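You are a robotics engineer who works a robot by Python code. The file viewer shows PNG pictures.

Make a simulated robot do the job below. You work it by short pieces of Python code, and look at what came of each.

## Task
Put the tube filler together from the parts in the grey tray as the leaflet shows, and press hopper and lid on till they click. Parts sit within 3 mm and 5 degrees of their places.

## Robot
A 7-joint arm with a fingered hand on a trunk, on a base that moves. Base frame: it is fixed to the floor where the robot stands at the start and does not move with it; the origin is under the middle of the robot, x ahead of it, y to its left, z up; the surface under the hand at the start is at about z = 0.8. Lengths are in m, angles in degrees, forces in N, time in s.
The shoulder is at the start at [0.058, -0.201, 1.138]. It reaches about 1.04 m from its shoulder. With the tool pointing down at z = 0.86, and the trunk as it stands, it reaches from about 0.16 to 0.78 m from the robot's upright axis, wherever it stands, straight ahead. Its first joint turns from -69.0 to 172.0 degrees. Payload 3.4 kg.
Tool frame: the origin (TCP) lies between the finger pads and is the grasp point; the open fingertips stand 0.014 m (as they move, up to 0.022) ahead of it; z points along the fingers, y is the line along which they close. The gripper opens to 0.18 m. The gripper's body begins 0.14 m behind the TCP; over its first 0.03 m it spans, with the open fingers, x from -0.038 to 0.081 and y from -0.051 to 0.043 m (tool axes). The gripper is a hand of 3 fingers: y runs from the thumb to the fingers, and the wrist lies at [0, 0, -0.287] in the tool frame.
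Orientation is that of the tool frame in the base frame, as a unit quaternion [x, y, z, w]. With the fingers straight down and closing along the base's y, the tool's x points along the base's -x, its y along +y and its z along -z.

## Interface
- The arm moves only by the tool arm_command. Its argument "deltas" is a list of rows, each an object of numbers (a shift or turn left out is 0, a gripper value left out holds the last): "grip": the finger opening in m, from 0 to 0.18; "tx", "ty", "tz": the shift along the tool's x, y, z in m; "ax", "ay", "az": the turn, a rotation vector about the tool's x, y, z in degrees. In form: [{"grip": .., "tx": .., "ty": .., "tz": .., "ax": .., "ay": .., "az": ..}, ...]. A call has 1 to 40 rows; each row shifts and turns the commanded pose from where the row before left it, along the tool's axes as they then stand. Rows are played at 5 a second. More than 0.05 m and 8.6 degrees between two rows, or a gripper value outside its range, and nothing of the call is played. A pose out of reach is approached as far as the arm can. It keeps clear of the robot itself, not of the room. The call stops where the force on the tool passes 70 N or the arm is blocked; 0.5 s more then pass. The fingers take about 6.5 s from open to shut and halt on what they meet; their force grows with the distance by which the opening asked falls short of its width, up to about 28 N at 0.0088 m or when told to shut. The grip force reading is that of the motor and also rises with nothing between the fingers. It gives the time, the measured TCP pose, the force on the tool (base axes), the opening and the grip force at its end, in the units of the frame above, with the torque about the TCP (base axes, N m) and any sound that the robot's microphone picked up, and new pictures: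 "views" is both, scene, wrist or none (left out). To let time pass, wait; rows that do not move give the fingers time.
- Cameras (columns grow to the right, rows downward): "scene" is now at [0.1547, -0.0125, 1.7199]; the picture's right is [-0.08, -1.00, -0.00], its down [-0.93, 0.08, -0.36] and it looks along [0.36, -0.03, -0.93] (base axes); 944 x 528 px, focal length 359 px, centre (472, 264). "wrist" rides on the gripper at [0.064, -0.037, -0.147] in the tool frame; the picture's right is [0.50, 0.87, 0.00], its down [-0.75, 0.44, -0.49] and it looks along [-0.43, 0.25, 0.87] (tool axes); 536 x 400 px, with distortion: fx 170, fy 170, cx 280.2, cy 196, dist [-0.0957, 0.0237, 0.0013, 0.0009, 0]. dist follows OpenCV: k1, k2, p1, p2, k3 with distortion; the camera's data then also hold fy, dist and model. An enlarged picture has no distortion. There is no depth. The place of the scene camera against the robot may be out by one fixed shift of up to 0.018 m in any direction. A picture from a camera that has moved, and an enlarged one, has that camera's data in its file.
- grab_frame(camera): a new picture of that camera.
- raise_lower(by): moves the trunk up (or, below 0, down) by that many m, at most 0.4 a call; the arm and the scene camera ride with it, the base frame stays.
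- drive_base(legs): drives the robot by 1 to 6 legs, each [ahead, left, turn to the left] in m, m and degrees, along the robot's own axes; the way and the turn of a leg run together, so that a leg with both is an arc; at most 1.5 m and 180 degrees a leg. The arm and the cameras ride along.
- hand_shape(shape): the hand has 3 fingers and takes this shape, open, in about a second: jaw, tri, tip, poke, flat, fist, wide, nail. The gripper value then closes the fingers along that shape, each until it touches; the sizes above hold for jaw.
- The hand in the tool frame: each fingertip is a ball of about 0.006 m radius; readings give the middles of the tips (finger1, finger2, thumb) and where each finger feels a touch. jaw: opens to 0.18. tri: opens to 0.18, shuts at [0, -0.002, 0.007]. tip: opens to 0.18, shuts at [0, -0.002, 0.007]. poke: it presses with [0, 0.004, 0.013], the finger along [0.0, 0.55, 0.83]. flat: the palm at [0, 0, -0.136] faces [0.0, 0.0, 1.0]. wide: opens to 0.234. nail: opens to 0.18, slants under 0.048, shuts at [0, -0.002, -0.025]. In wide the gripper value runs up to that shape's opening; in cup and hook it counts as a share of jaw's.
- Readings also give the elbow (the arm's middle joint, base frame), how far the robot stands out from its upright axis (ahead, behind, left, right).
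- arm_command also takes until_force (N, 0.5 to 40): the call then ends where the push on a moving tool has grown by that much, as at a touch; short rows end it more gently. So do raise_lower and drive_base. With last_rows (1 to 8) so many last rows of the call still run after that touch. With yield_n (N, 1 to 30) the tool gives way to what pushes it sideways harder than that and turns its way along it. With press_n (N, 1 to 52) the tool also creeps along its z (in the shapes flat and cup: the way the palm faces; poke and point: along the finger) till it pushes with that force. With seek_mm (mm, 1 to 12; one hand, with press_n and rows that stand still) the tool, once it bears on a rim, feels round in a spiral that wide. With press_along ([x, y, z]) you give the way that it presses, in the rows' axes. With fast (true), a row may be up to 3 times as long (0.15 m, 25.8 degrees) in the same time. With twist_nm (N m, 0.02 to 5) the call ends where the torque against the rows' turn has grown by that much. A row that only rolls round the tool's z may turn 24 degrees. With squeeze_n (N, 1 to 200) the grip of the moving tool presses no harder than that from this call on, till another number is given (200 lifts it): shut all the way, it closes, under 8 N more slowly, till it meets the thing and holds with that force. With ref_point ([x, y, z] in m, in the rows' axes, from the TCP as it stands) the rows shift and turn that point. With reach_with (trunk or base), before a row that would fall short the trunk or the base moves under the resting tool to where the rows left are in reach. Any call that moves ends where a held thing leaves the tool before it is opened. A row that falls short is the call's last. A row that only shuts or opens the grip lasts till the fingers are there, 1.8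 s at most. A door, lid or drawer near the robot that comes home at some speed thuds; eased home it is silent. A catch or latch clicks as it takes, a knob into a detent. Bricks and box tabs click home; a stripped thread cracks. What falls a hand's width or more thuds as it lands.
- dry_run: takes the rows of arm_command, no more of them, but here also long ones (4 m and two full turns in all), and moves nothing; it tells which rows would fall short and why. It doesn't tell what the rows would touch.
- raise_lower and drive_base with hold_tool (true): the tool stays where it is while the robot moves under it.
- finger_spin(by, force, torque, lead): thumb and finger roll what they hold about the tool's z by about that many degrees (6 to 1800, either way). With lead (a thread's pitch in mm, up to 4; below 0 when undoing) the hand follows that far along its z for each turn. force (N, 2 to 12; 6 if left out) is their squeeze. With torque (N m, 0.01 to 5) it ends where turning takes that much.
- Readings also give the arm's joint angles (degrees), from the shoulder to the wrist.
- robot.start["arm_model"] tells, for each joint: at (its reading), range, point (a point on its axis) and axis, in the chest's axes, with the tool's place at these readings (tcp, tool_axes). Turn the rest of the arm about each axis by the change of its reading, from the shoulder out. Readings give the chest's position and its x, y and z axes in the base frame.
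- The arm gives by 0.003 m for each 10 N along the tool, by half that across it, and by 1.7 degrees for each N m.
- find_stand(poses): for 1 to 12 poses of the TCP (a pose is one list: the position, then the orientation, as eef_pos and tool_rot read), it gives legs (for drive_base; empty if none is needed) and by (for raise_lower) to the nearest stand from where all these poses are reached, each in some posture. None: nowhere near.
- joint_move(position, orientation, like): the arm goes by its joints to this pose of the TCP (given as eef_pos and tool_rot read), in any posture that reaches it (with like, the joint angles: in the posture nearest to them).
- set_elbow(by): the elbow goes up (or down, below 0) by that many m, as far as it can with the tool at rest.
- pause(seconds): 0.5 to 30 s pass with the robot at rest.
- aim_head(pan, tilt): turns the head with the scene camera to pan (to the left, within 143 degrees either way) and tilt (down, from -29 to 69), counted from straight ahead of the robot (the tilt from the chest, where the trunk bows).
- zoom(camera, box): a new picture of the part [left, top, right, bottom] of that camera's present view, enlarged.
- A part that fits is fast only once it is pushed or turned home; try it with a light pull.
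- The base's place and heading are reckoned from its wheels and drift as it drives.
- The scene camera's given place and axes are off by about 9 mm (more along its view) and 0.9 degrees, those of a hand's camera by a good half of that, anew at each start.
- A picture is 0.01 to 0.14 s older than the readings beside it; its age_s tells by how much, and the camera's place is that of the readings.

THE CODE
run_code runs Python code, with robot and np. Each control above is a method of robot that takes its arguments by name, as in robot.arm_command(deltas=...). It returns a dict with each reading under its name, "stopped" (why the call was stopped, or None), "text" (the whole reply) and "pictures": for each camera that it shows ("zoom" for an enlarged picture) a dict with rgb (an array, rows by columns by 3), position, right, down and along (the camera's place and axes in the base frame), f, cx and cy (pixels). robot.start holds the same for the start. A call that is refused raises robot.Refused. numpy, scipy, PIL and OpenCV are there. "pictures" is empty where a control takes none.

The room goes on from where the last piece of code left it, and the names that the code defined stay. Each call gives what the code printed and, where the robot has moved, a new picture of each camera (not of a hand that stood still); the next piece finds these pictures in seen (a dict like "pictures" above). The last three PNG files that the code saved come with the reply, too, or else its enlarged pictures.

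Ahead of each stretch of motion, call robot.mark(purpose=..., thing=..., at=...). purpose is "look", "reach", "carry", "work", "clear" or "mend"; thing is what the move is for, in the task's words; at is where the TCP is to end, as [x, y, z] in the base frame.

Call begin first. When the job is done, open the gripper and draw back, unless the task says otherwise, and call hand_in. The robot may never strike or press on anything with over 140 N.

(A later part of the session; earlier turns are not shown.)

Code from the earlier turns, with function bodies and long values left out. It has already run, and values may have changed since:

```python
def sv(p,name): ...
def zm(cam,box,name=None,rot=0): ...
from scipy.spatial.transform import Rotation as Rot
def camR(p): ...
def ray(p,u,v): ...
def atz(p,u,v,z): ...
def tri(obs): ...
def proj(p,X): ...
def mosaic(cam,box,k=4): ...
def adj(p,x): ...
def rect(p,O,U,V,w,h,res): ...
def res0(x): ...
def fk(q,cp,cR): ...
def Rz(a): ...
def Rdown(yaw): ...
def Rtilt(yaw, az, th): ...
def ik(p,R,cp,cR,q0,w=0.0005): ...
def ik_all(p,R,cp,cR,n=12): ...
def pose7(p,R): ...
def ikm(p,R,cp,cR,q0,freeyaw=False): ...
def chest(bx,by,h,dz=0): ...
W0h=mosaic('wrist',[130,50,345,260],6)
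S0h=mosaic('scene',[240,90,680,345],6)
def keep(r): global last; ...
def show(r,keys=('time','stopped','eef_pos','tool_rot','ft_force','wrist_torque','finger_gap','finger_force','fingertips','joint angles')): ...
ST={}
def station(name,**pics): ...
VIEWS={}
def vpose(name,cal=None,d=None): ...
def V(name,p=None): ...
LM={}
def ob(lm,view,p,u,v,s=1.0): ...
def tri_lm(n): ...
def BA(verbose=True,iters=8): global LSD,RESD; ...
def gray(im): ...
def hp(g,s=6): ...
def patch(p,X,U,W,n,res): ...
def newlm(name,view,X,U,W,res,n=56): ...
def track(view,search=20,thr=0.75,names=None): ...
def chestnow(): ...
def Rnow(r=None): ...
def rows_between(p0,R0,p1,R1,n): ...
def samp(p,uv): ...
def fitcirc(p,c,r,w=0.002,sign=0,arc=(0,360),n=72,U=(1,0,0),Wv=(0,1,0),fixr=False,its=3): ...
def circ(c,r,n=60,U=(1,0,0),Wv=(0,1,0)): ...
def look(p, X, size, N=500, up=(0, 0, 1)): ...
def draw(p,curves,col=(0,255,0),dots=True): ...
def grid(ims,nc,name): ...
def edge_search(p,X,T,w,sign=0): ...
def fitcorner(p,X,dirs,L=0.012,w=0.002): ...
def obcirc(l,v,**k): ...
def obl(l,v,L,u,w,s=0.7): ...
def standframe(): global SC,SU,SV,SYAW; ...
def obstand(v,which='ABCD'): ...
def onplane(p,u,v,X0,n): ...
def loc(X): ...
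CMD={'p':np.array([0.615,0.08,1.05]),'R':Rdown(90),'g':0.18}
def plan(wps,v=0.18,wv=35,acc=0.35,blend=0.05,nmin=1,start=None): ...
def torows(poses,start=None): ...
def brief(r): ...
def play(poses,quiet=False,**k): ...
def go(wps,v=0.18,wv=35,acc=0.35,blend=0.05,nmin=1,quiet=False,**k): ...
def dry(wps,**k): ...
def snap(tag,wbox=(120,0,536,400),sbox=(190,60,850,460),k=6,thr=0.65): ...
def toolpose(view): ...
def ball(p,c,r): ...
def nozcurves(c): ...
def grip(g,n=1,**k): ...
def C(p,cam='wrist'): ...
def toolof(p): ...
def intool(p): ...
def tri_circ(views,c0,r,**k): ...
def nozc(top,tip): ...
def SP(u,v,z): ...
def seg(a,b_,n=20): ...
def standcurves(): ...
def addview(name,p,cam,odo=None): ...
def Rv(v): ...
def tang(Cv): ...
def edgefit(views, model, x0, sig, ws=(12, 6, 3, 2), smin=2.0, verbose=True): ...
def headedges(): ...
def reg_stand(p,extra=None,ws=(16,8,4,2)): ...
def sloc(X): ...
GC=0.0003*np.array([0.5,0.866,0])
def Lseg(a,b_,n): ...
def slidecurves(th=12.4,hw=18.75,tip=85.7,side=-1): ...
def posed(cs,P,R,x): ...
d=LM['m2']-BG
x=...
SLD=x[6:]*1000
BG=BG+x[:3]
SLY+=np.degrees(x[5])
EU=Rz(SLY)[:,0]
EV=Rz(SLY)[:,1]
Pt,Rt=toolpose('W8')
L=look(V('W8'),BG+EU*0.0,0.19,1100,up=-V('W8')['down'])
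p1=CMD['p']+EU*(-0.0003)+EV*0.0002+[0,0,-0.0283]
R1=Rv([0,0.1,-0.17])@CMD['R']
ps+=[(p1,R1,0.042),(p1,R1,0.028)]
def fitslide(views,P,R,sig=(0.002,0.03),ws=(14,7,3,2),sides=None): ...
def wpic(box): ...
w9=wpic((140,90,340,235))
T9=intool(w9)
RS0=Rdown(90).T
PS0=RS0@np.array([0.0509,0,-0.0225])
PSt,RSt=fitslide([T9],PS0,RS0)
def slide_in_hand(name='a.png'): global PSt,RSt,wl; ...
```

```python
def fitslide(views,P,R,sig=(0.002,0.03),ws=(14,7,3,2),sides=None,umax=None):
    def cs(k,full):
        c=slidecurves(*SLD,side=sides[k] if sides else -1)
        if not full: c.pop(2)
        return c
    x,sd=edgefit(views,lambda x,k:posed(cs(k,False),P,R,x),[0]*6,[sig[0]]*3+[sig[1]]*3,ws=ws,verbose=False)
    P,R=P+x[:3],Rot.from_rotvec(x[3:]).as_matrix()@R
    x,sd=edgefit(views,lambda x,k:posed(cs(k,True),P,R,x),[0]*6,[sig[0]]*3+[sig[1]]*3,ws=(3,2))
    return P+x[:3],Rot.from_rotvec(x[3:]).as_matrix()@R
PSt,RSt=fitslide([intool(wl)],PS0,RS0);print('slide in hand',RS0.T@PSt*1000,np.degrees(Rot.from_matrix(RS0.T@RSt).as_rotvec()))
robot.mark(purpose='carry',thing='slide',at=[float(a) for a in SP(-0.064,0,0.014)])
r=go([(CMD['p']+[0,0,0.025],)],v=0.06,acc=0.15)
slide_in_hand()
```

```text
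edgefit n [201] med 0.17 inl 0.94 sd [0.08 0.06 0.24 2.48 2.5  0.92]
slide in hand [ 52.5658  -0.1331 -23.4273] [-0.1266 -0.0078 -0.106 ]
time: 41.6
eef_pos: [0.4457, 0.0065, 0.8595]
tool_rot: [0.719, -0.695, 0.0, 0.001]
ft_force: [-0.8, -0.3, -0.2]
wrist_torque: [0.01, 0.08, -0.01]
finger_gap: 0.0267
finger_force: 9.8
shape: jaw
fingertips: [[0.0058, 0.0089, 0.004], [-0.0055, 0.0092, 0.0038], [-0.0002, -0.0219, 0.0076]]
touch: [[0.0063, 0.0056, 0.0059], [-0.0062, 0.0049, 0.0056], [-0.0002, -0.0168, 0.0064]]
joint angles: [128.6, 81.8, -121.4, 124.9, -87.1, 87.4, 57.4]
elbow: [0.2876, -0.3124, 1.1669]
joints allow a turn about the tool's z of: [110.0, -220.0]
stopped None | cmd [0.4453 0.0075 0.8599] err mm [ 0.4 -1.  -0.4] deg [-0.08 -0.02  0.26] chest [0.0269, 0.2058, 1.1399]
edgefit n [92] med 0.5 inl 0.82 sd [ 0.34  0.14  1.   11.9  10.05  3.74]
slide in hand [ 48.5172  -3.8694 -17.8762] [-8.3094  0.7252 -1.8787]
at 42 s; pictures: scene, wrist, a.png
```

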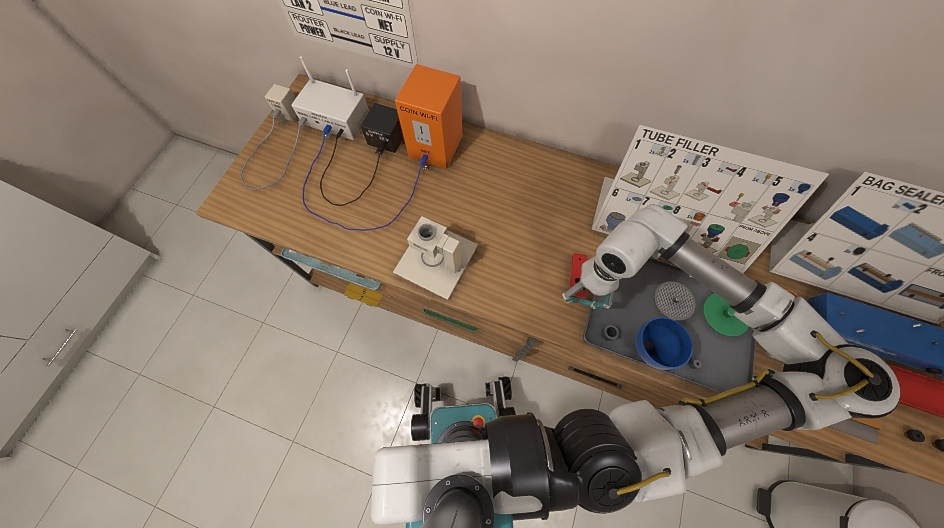

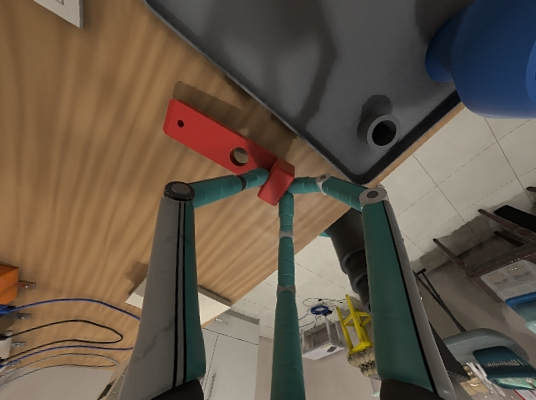

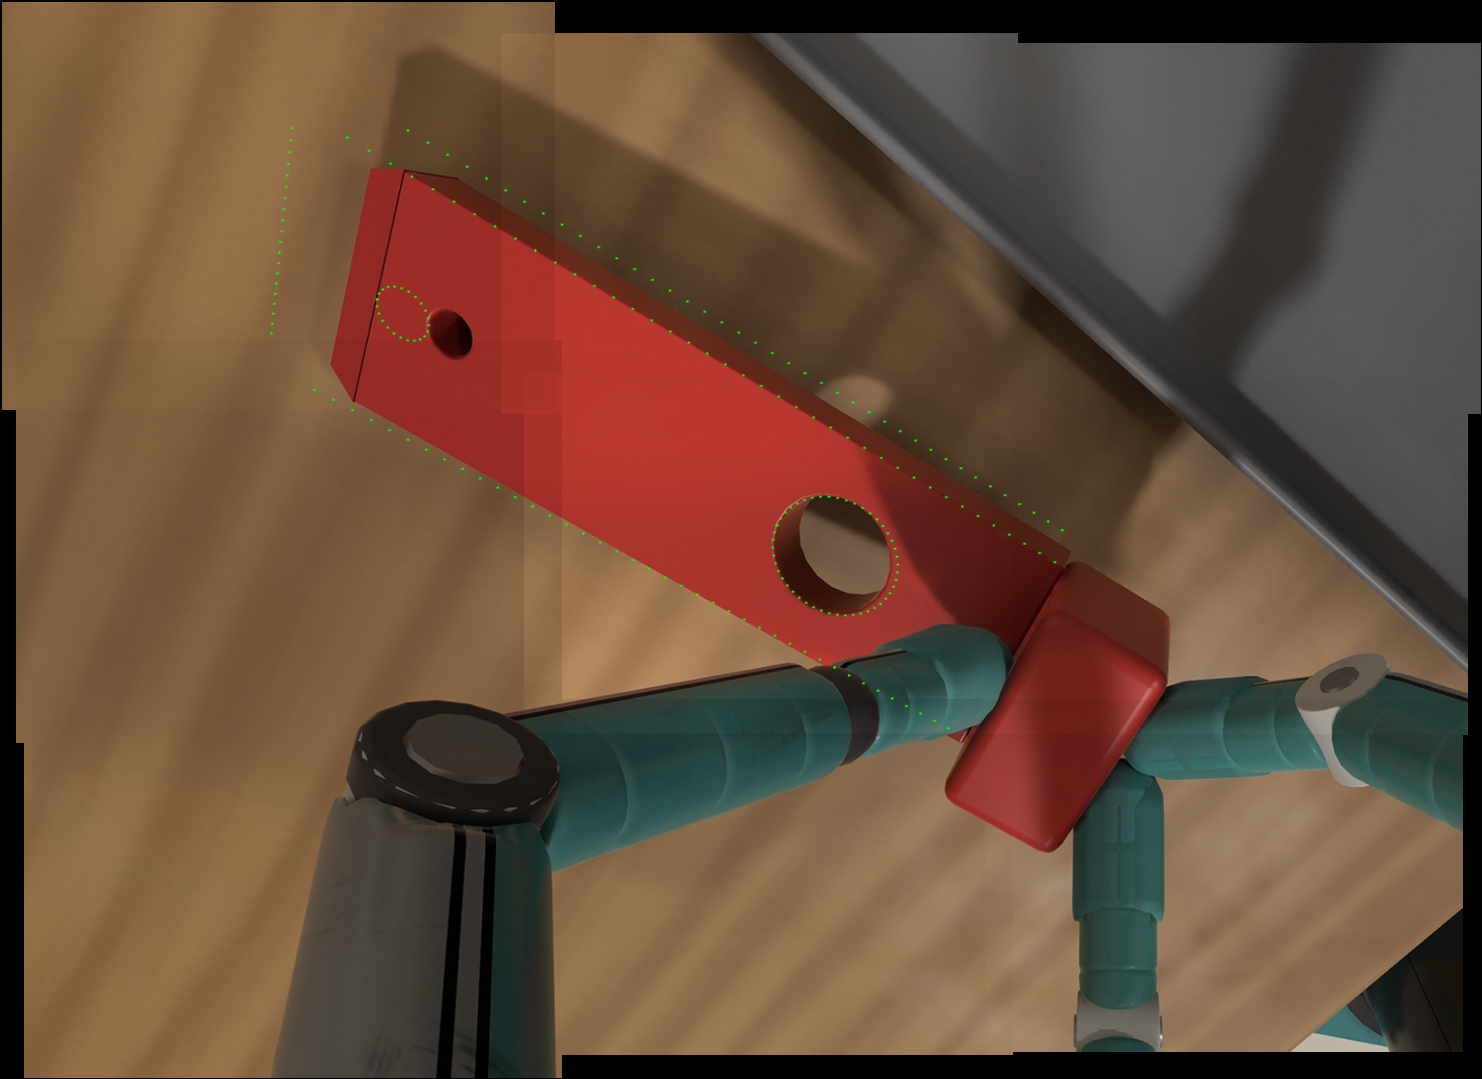

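```python
def score(p,cs,w=2):
    X=np.vstack(cs);T=np.vstack([tang(c) for c in cs]);uv,nr,off,s=edge_search(p,X,T,w);return float(np.mean((s>2)&(np.abs(off)<1)))
def slide_multi(T9,pitches=(0,3,6,9,12,15)):
    best=None;g=np.array([0,-0.006,0.007])
    import io,contextlib
    for a in pitches:
        Q=RS0@Rv([0,a,0])@RS0.T
        with contextlib.redirect_stdout(io.StringIO()):
            P,R=fitslide([T9],g+Q@(RS0@np.array([0.0525,0,-0.0234])-g),Q@RS0,sig=(0.003,0.04),ws=(20,10,5,2))
        sc=score(T9,posed(slidecurves(*SLD),P,R,np.zeros(6)))
        if best is None or sc>best[0]: best=(sc,P,R)
    print('score',round(best[0],2),'slide in hand',RS0.T@best[1]*1000,np.degrees(Rot.from_matrix(RS0.T@best[2]).as_rotvec()))
    return best[1],best[2]
PSt,RSt=slide_multi(intool(wl))
Pt,Rt=toolof(wl);print('tip bottom z',(Pt+Rt@(PSt+RSt@np.array([0.0796,0,-0.0128]))))
```

```text
score 0.88 slide in hand [ 49.7409  -0.2718 -27.5748] [-0.0582  6.4695 -0.511 ]
tip bottom z [0.5738 0.0109 0.8104]
at 42 s; pictures: none, as the robot has not moved
```

```python
ZSL=-0.0088   # slide's top face under the head's top when centred in the slot
def tool_for_slide(u_big,v=0,dz=0):
    Rw=Rz(SYAW);Rt=Rw@RSt.T;return SP(u_big,v,ZSL+dz)-Rt@PSt,Rt
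pp,Rp=tool_for_slide(-0.035-0.010-0.086)
pa,_=tool_for_slide(-0.035-0.018-0.086,-0.13,0.005)
print(pp,pa)
w=[(CMD['p']+[-0.01,0.015,0.06],),(pa,Rp),(pp-SU*0.004-SV*0.02,),(pp,)]
dry(w)
r=go(w,v=0.16,acc=0.25)
snap('10',wbox=(40,20,360,260),sbox=(330,120,830,350))
PSt,RSt=slide_multi(intool(ST['10']['W']),(5,7,9,12,15))
za=zm('wrist',[90,50,300,210],'a.png');zb=zm('scene',[380,205,480,300],'b.png')
```

```text
[0.3041 0.4461 0.9683] [0.2658 0.3216 0.9733]
18 every row is in reach
fingertips at the last pose, as now bent (base frame): [[0.295, 0.441, 0.963], [0.298, 0.453, 0.963], [0.326, 0.44, 0.964]]
time: 46.1
eef_pos: [0.3027, 0.4439, 0.9678]
tool_rot: [-0.622, 0.781, -0.042, 0.034]
ft_force: [0.0, 0.7, -0.8]
wrist_torque: [0.01, 0.03, -0.02]
finger_gap: 0.0267
finger_force: 10.1
shape: jaw
fingertips: [[0.0058, 0.0089, 0.004], [-0.0055, 0.0092, 0.0038], [-0.0002, -0.0219, 0.0076]]
touch: [[0.0052, 0.0049, 0.0053], [-0.0058, 0.0049, 0.0062], [0.0, -0.0175, 0.006]]
joint angles: [131.7, 2.5, -104.5, 101.5, -63.2, 76.2, 121.6]
elbow: [0.4057, 0.1329, 1.3505]
joints allow a turn about the tool's z of: [90.0, -300.0]
stopped None | cmd [0.3041 0.4461 0.9683] err mm [-1.4 -2.2 -0.5] deg [0.08 0.26 0.12] chest [0.0271, 0.2105, 1.1388]
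W 2
S 65
score 0.81 slide in hand [ 49.7204  -0.4869 -27.6431] [ 0.9754  6.9406 -0.4814]
2.23 times; it has an f, cx and cy of its own
5.56 times; it has an f, cx and cy of its own
at 46 s; pictures: scene, wrist, a.png, b.png
```

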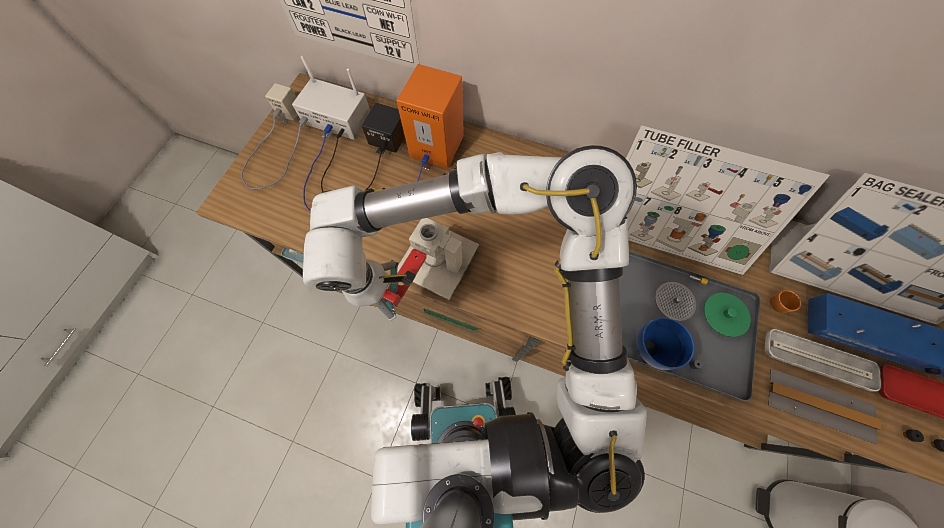

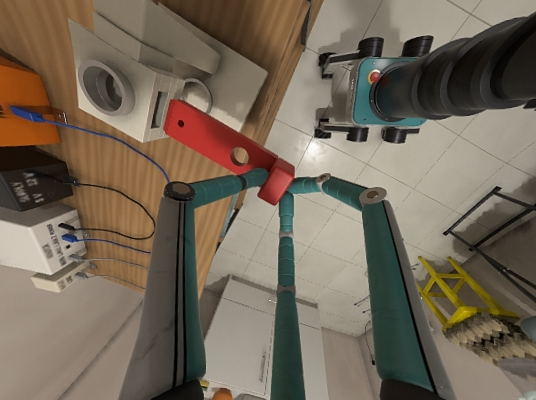

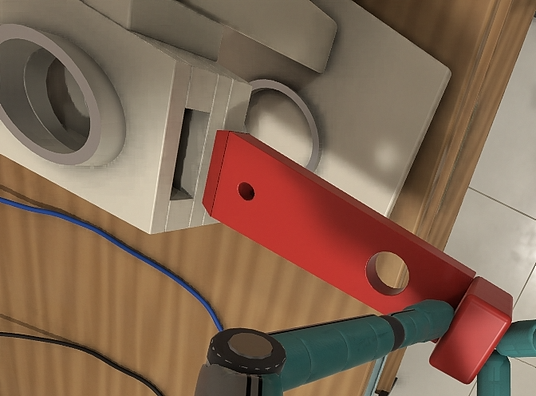

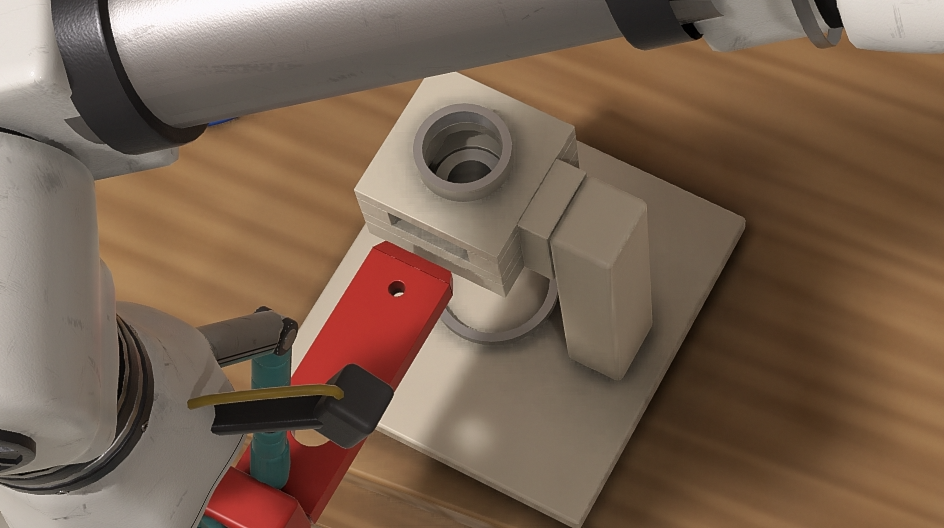

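```python
obstand('S10','BCD');obcirc('col','S10');BA(False);standframe()
colc=lambda:[circ(SP(0,0,0.0102),0.0171),circ(SP(0,0,0.0102),0.021)]
W10r=reg_stand(V('W10'),colc(),ws=(24,12,6,3,2))
VIEWS['W10']['d'][:3]+=camR(W10r).T@(W10r['position']-V('W10')['position'])
obstand('W10');obcirc('col','W10',w=0.0015);BA();standframe()
def slotc(x,s): 
    return [seg(SP(s*.0349,-x[2]*.9,x[0]),SP(s*.0349,x[2]*.9,x[0])),seg(SP(s*.0349,-x[2]*.9,x[1]),SP(s*.0349,x[2]*.9,x[1])),seg(SP(s*.0349,x[3]+x[2],x[0]-.001),SP(s*.0349,x[3]+x[2],x[1]+.001),10),seg(SP(s*.0349,x[3]-x[2],x[0]-.001),SP(s*.0349,x[3]-x[2],x[1]+.001),10)]
xs,sd=edgefit([V('W10'),V('S8'),V('W2')],lambda x,k:slotc(x,1 if k==2 else -1),[-0.0084,-0.022,0.0195,0],[0.001]*4,ws=(4,3,2));print('slot',xs*1000)
Pt,Rt=toolpose('W10');print('tool',Pt,CMD['p'])
Pw,Rw=fitslide([V('W10'),V('S10')],Pt+Rt@PSt,Rt@RSt,ws=(5,3,2))
print('big',loc(Pw),'tip',loc(Pw+Rw@[0.086,0,0]),'rot',np.degrees(Rot.from_matrix(Rz(SYAW).T@Rw).as_rotvec()))
cs=posed(slidecurves(*SLD),Pw,Rw,np.zeros(6))+slotc(xs,-1)+headedges()
grid([draw(look(V(v),SP(-0.05,0,-0.01),0.11,900),cs) for v in ('W10','S10')],2,'a.png')
```

```text
S10 B [0.4 0.2] 0.02 15.5 | S10 C [0.7 0.1] 0.16 16.8 | S10 D [0.1 0.1] 0.0 36.4 | 
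col S10 [-0.1 -0.1  0. ] 17.05 0.02
stand [0.4826 0.4032 0.9553] -13.568257821501067 0.06966426810684942 0.06967335750982463 collar [0.4827 0.4032 0.9656]
edgefit n [217] med 0.38 inl 0.88 sd [0.12 0.03 0.1 ]
shift mm [ 0.26 -1.24 -1.07]
W10 A [0.1 0.1] 0.18 67.7 | W10 B [-1.3 -2.2] 0.45 11.5 | W10 C [ 2.4 -0.8] 0.37 10.7 | W10 D [2.6 1. ] 0.19 24.5 | 
col W10 [-0.2  0.   0. ] 17.13 0.02
scene [ 17.42   4.65 -10.92   0.47   0.29  -0.56] +- [1.54 1.57 3.03 0.09 0.08 0.14]
wrist [-2.47 -3.14  1.35 -0.12  0.36  0.52] +- [1.15 1.37 2.16 0.08 0.11 0.14]
o0 [ 1.7  -1.49  0.13] +- [1.27 1.27 0.08]
S0 [ 0.15 -0.2  -0.03  0.03  0.03 -0.01] (84, 0.16)
W0 [ 1.92 -0.56 -0.05  0.03 -0.04 -0.05] (91, 0.11)
S1 [-0.13 -0.11  0.01 -0.01  0.   -0.  ] (75, 0.2)
W1 [-1.15  0.   -0.2  -0.02  0.07 -0.04] (80, 0.21)
W2 [ 0.85 -0.42 -0.59  0.04  0.01  0.05] (14, 0.2)
S2 [-0.01  0.18 -0.08  0.   -0.01 -0.  ] (79, 0.21)
W3 [-0.14 -0.41 -0.02 -0.01  0.04  0.06] (7, 0.25)
S3 [-0.02 -0.    0.07 -0.   -0.   -0.  ] (55, 0.11)
W4 [-0.4   1.04 -0.26 -0.04  0.    0.01] (3, 0.08)
S4 [-0.    0.07  0.02 -0.   -0.   -0.  ] (51, 0.11)
W5 [-1.07  1.    0.21  0.03 -0.   -0.02] (6, 0.41)
S5 [ 0.09  0.04  0.02 -0.01 -0.01  0.  ] (48, 0.1)
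W6 [0. 0. 0. 0. 0. 0.] None
S6 [ 0.01 -0.02  0.04 -0.   -0.    0.  ] (49, 0.1)
W8 [-0.36 -0.17  0.52  0.01 -0.05  0.06] (3, 0.08)
S8 [ 0.03  0.06 -0.06  0.   -0.01  0.  ] (68, 0.08)
W10 [-0.27 -1.28  0.73 -0.07  0.04  0.02] (7, 0.33)
S10 [-0.06  0.01 -0.02  0.   -0.   -0.  ] (69, 0.09)
stand [0.4825 0.4035 0.9555] -13.564468407141053 0.06973847533680178 0.06974298534141632 collar [0.4826 0.4035 0.9658]
edgefit n [60, 60, 59] med 0.4 inl 0.8 sd [0.06 0.06 0.04 0.04]
slot [ -7.2241 -20.9596  19.5037  -0.0848]
tool [0.304  0.4449 0.9684] [0.3041 0.4461 0.9683]
edgefit n [201, 165] med 0.31 inl 0.88 sd [0.07 0.07 0.24 4.02 2.62 1.  ]
big [-130.7   -1.6   -9. ] tip [-44.7  -1.3 -10.1] rot [1.0345 0.709  0.1953]
at 46 s; pictures: a.png
```

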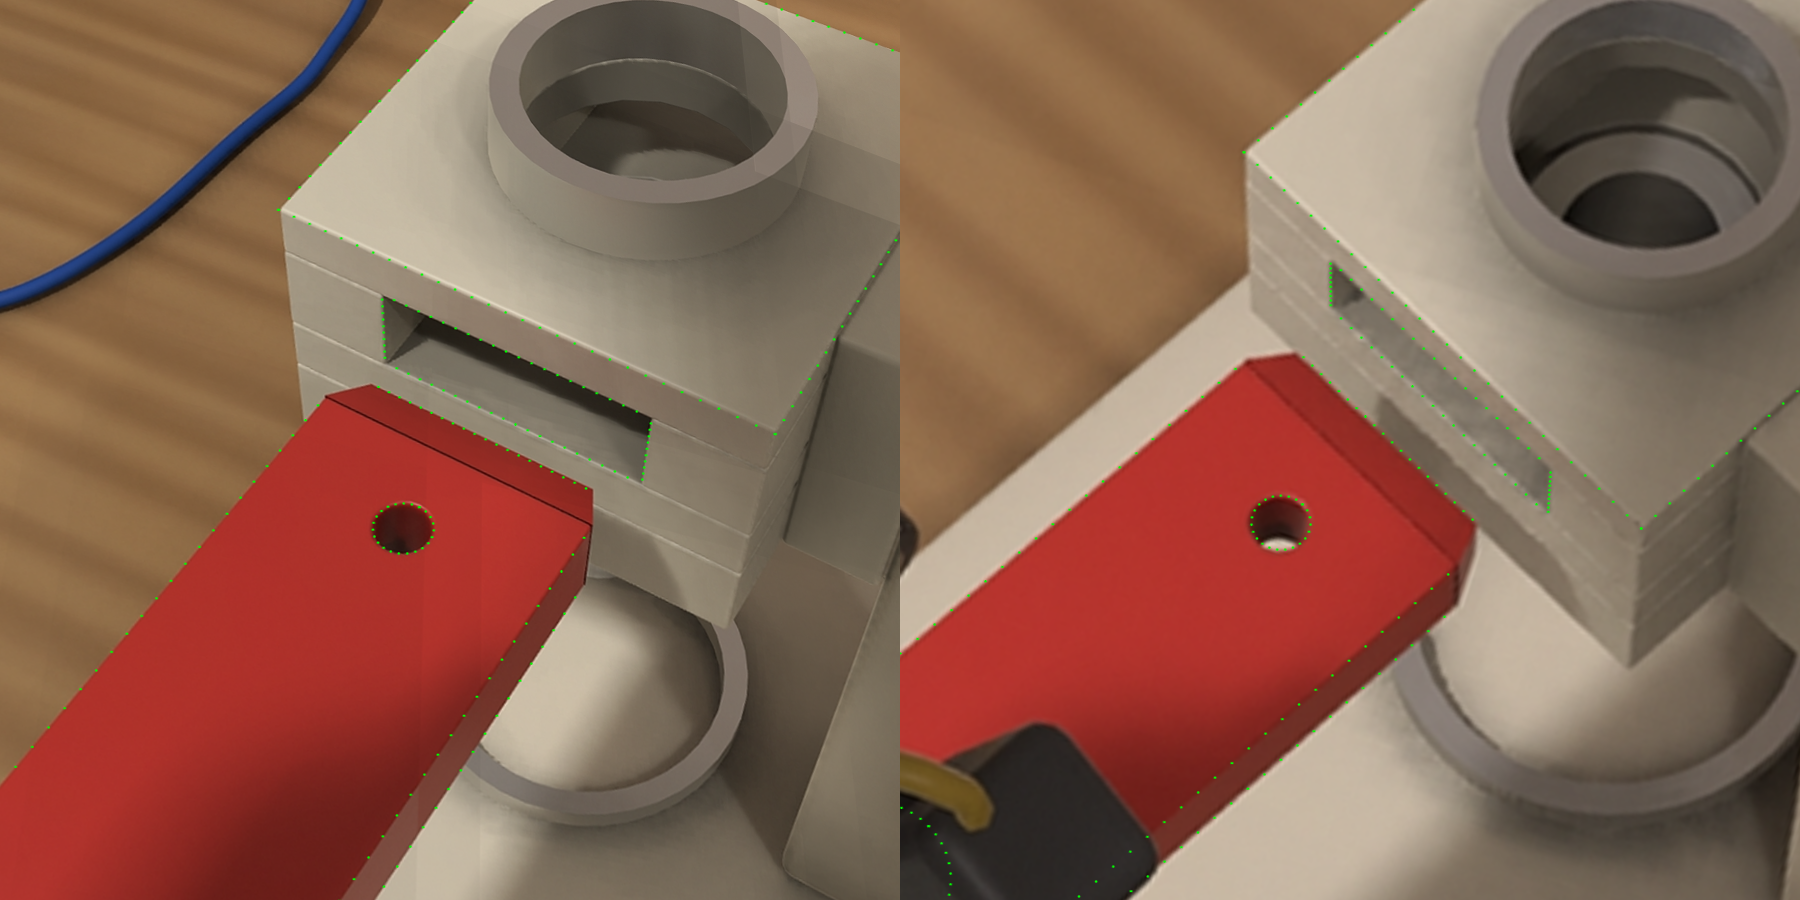

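```python
ZSL=-0.0078
def retarget(Pw,Rw,Pd,Rd):
    Q=Rd@Rw.T;return Pd+Q@(CMD['p']-Pw),Q@CMD['R']
Rd=Rz(SYAW)@Rv([0.25,0,0])
pA_,RA_=retarget(Pw,Rw,SP(-0.1265,0,ZSL),Rd)
robot.mark(purpose='work',thing='slide',at=[float(a) for a in pA_+SU*0.1147])
r=go([(pA_,RA_),(pA_+SU*0.022,)],v=0.015,acc=0.05,until_force=4)
def check_slide(tag,umax):
    global Pw,Rw,Wr
    W=mosaic('wrist',[60,20,340,235],6);Wc=C(W);Wr=reg_stand(Wc,colc(),ws=(24,12,6,3,2))
    Pt,Rt=toolof(W);Pt=Pt+Wr['position']-Wc['position']
    Sx=reg_stand(C(mosaic('scene',[385,195,480,300],6),'scene'),colc(),ws=(6,3,2))
    def cs(k):
        out=[]
        for c in slidecurves(*SLD):
            u=(Pt+Rt@PSt-SC)@SU+c[:,0];m=(u<-0.037)|(u>0.045)
            if m.sum()>3: out.append(c[m])
        return out
    P,R=Pt+Rt@PSt,Rt@RSt
    x,sd=edgefit([Wr,Sx],lambda x,k:posed(cs(k),P,R,x),[0]*6,[0.001]*3+[0.01]*3,ws=(7,4,2))
    Pw,Rw=P+x[:3],Rot.from_rotvec(x[3:]).as_matrix()@R
    print('tool',loc(Pt),'big',loc(Pw),'tip',loc(Pw+Rw@[0.086,0,0]),'rot',np.degrees(Rot.from_matrix(Rz(SYAW).T@Rw).as_rotvec()))
    cc=posed(cs(0),Pw,Rw,np.zeros(6))+headedges()
    grid([draw(look(p,SP(umax,0,-0.01),0.16,900),cc) for p in (Wr,Sx)],2,'a.png')
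check_slide('11',-0.06)
```

```text
time: 48.7
eef_pos: [0.3297, 0.4423, 0.9683]
tool_rot: [-0.621, 0.781, -0.052, 0.033]
ft_force: [-0.2, -0.4, -0.3]
wrist_torque: [0.0, 0.01, -0.01]
finger_gap: 0.0266
finger_force: 10.0
shape: jaw
fingertips: [[0.0058, 0.0089, 0.004], [-0.0055, 0.0092, 0.0038], [-0.0002, -0.0219, 0.0076]]
touch: [[0.0058, 0.005, 0.0064], [-0.0062, 0.0046, 0.0061], [0.0004, -0.0167, 0.0068]]
joint angles: [131.0, 3.6, -105.7, 99.2, -63.8, 77.9, 118.2]
elbow: [0.4119, 0.1268, 1.3452]
joints allow a turn about the tool's z of: [90.0, -290.0]
stopped None | cmd [0.3298 0.442  0.9689] err mm [-0.1  0.3 -0.6] deg [0.05 0.14 0.18] chest [0.0272, 0.2104, 1.1388]
edgefit n [235] med 0.39 inl 0.86 sd [0.1  0.03 0.1 ]
shift mm [ 0.54 -0.44 -1.33]
edgefit n [237] med 0.2 inl 1.0 sd [0.36 0.2  0.77]
shift mm [-0.27 -0.    0.32]
edgefit n [152, 135] med 0.16 inl 0.93 sd [0.07 0.06 0.23 2.88 3.86 1.26]
tool [-157.     1.8   13.7] big [-104.3    0.9   -7.5] tip [-18.3   0.2  -8.3] rot [ 0.4987  0.551  -0.4777]
at 49 s; pictures: scene, wrist, a.png
```

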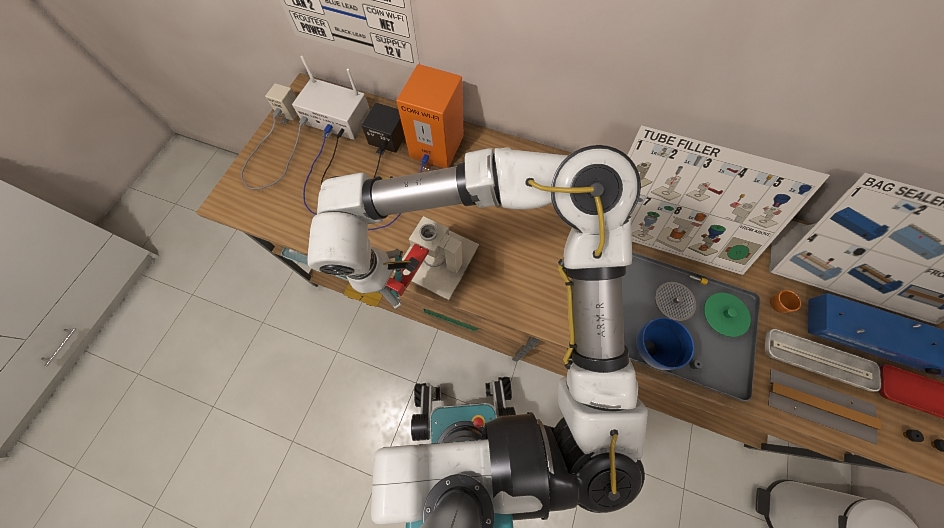

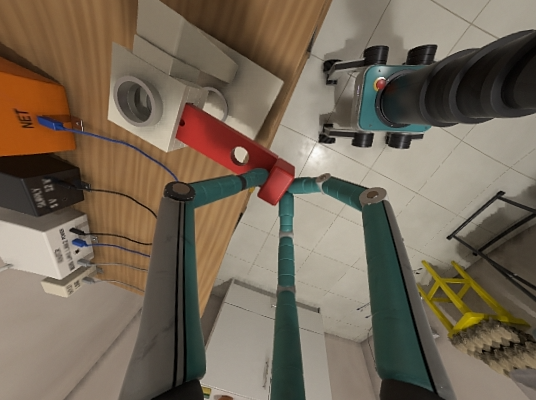

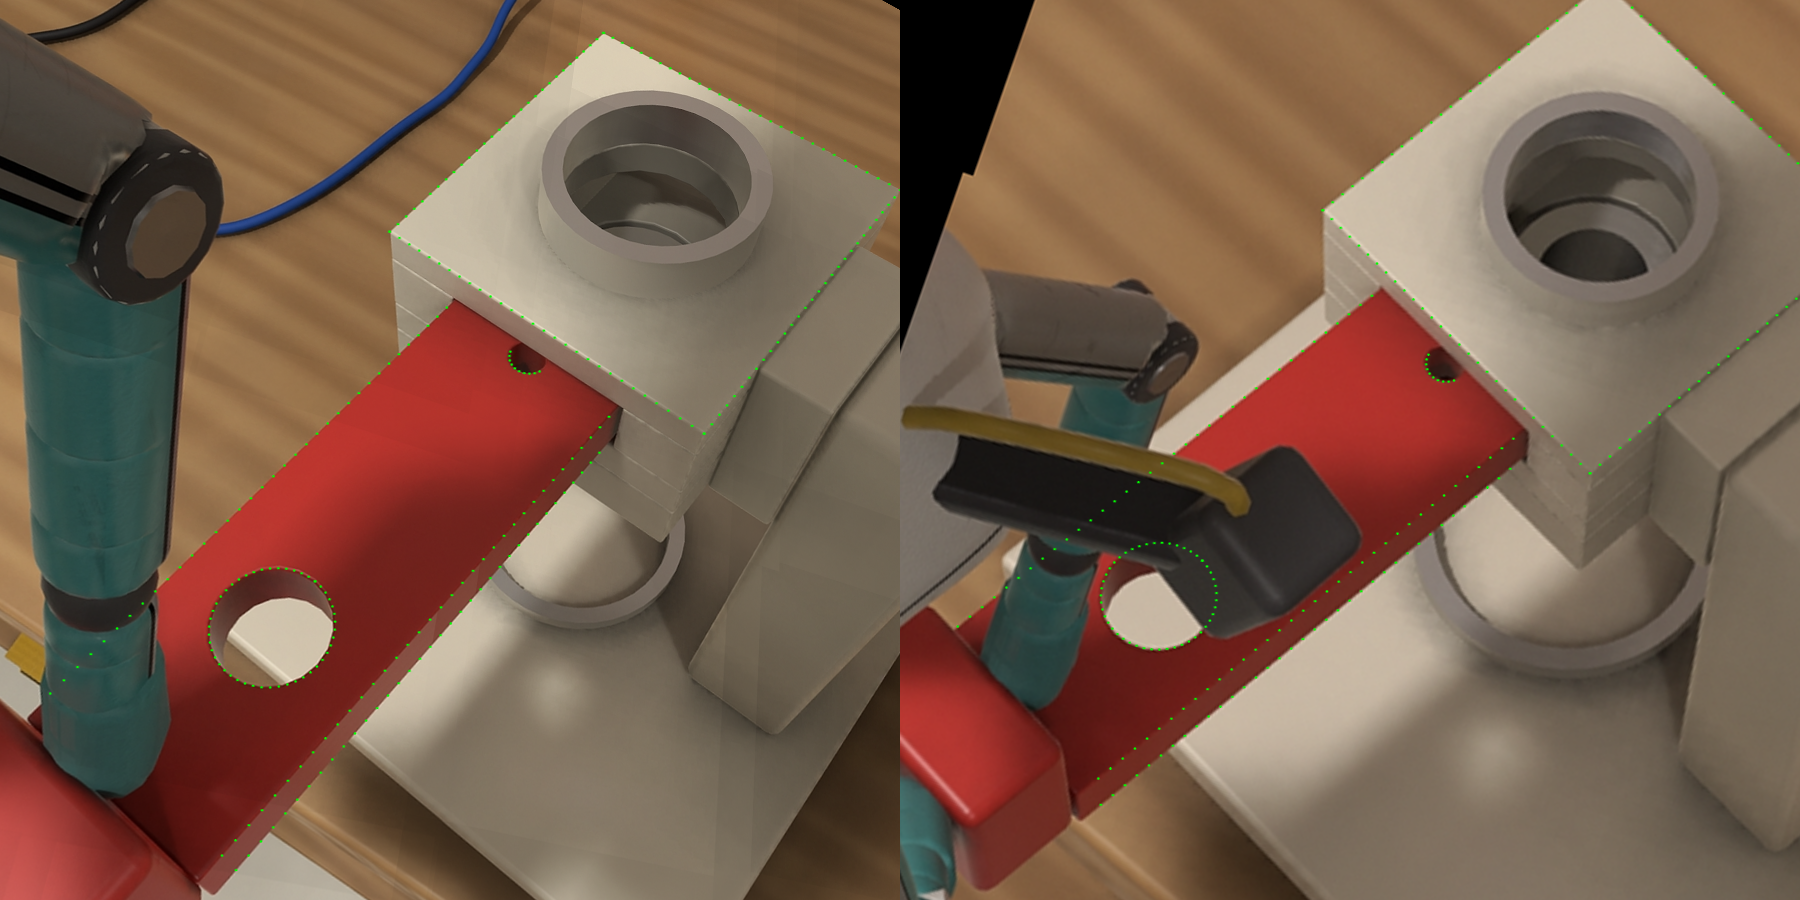

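```python
pA_,RA_=retarget(Pw,Rw,SP(-0.094,0,ZSL-0.0002),Rz(SYAW)@Rv([0.15,0.15,0]))
r=go([(pA_,RA_),(pA_+SU*0.081,)],v=0.025,acc=0.06,until_force=4)
check_slide('12',0.0)
```

```text
time: 53.3
eef_pos: [0.4185, 0.4189, 0.9676]
tool_rot: [-0.62, 0.782, -0.057, 0.033]
ft_force: [-0.3, -0.4, -0.2]
wrist_torque: [0.02, 0.07, -0.03]
finger_gap: 0.0266
finger_force: 10.5
shape: jaw
fingertips: [[0.0058, 0.0089, 0.004], [-0.0055, 0.0092, 0.0038], [-0.0002, -0.0219, 0.0076]]
touch: [[0.0061, 0.0052, 0.0056], [-0.0061, 0.0046, 0.0062], [0.0001, -0.0172, 0.006]]
joint angles: [129.1, 10.3, -109.6, 94.4, -66.4, 79.4, 106.9]
elbow: [0.4309, 0.0911, 1.3313]
joints allow a turn about the tool's z of: [90.0, -280.0]
stopped None | cmd [0.4182 0.4194 0.968 ] err mm [ 0.3 -0.5 -0.4] deg [ 0.04  0.09 -0.48] chest [0.0278, 0.2091, 1.1399]
edgefit n [211] med 0.21 inl 0.96 sd [0.04 0.03 0.09]
shift mm [ 1.22  0.46 -0.06]
edgefit n [117] med 0.2 inl 0.92 sd [0.44 0.23 0.99]
shift mm [-0.27  0.03  0.22]
edgefit n [72, 70] med 0.18 inl 0.93 sd [0.2  0.19 0.49 4.52 4.26 2.57]
tool [-65.2  -0.2  12.4] big [-12.4  -0.2  -9. ] tip [73.6  0.1 -7.9] rot [-0.0651 -0.7418  0.1954]
at 53 s; pictures: scene, wrist, a.png
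```

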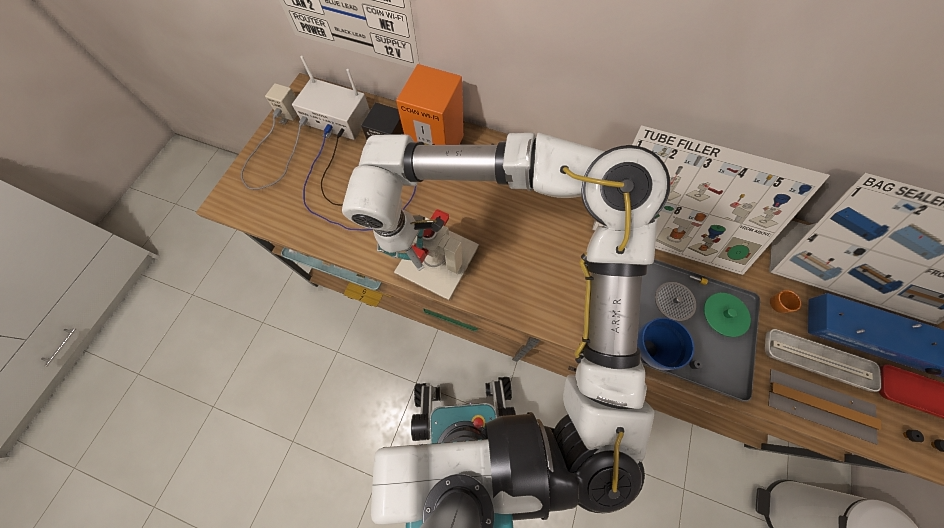

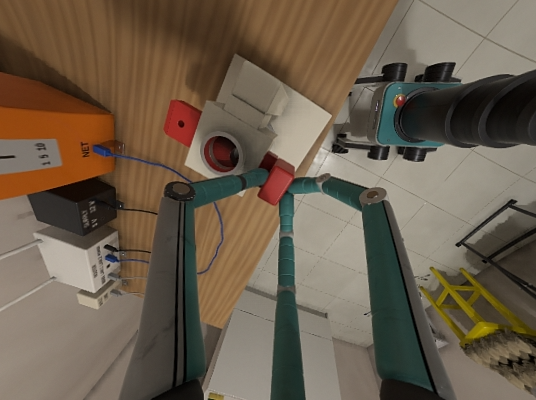

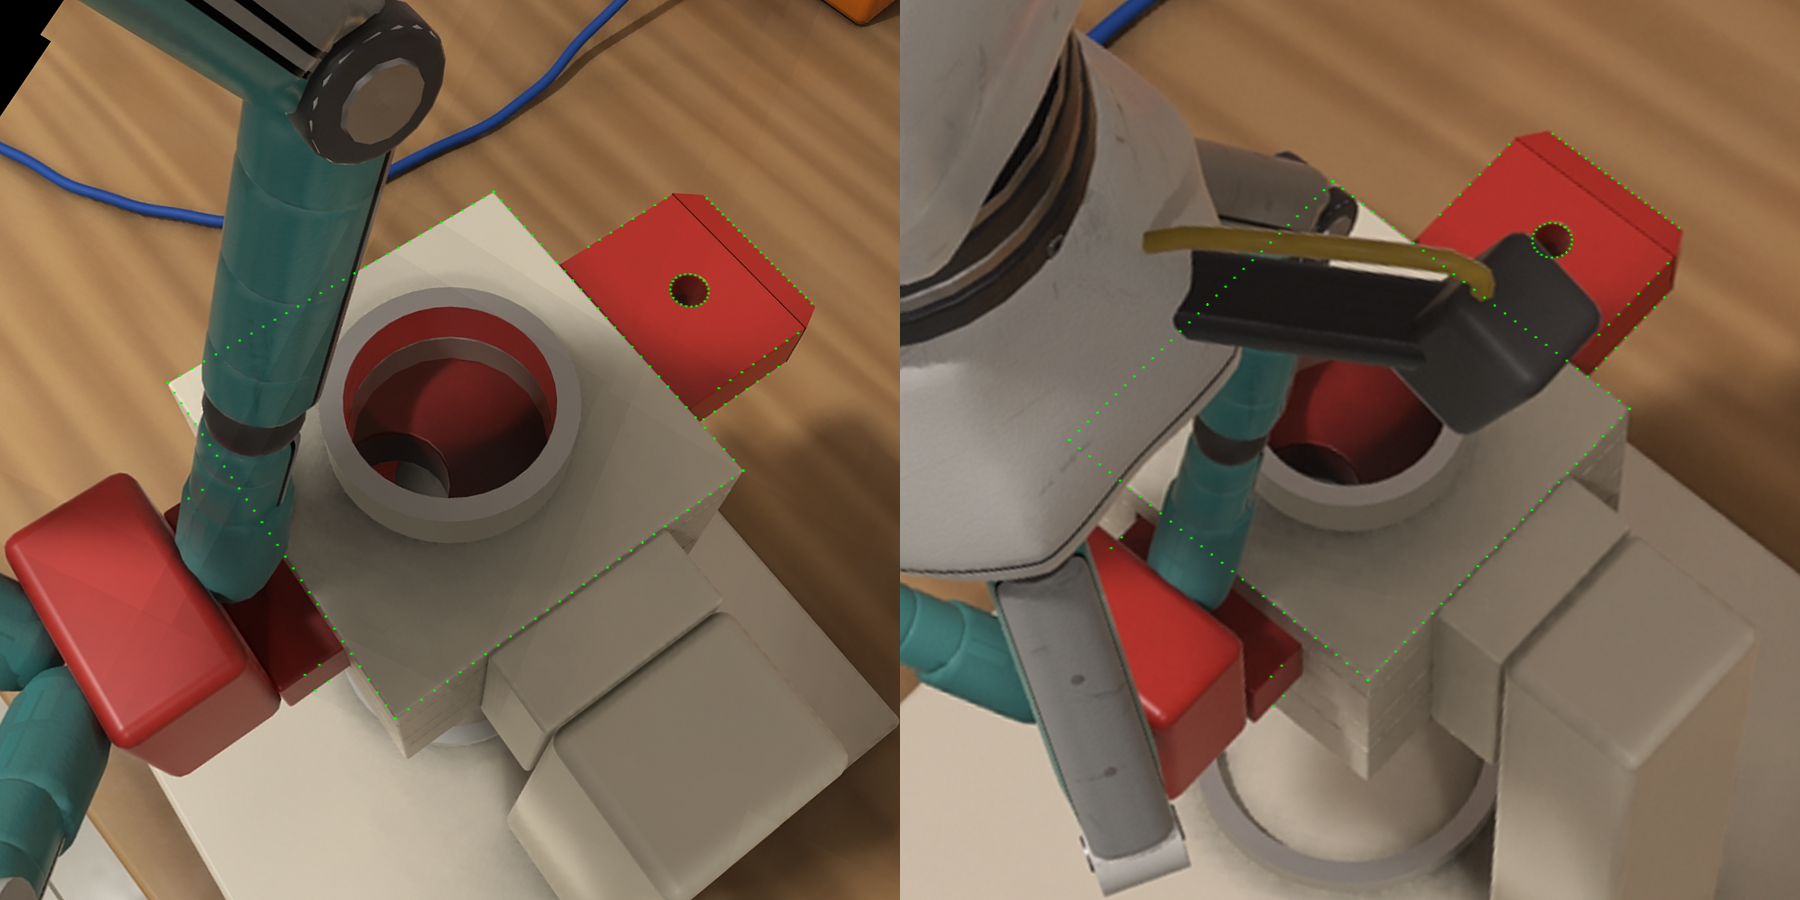

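```python
PV={'W0':V('W0',W0h),'W1':V('W1'),'S0':V('S0',S0h),'S10':V('S10')}
c0=np.array([0.59,-0.305,0.81])
LP={k:look(p,c0,0.09,800,up=(1,0,0.3)) for k,p in PV.items()}
grid([L['rgb'] for L in LP.values()],2,'a.png')
```

```text
at 53 s; pictures: a.png
```

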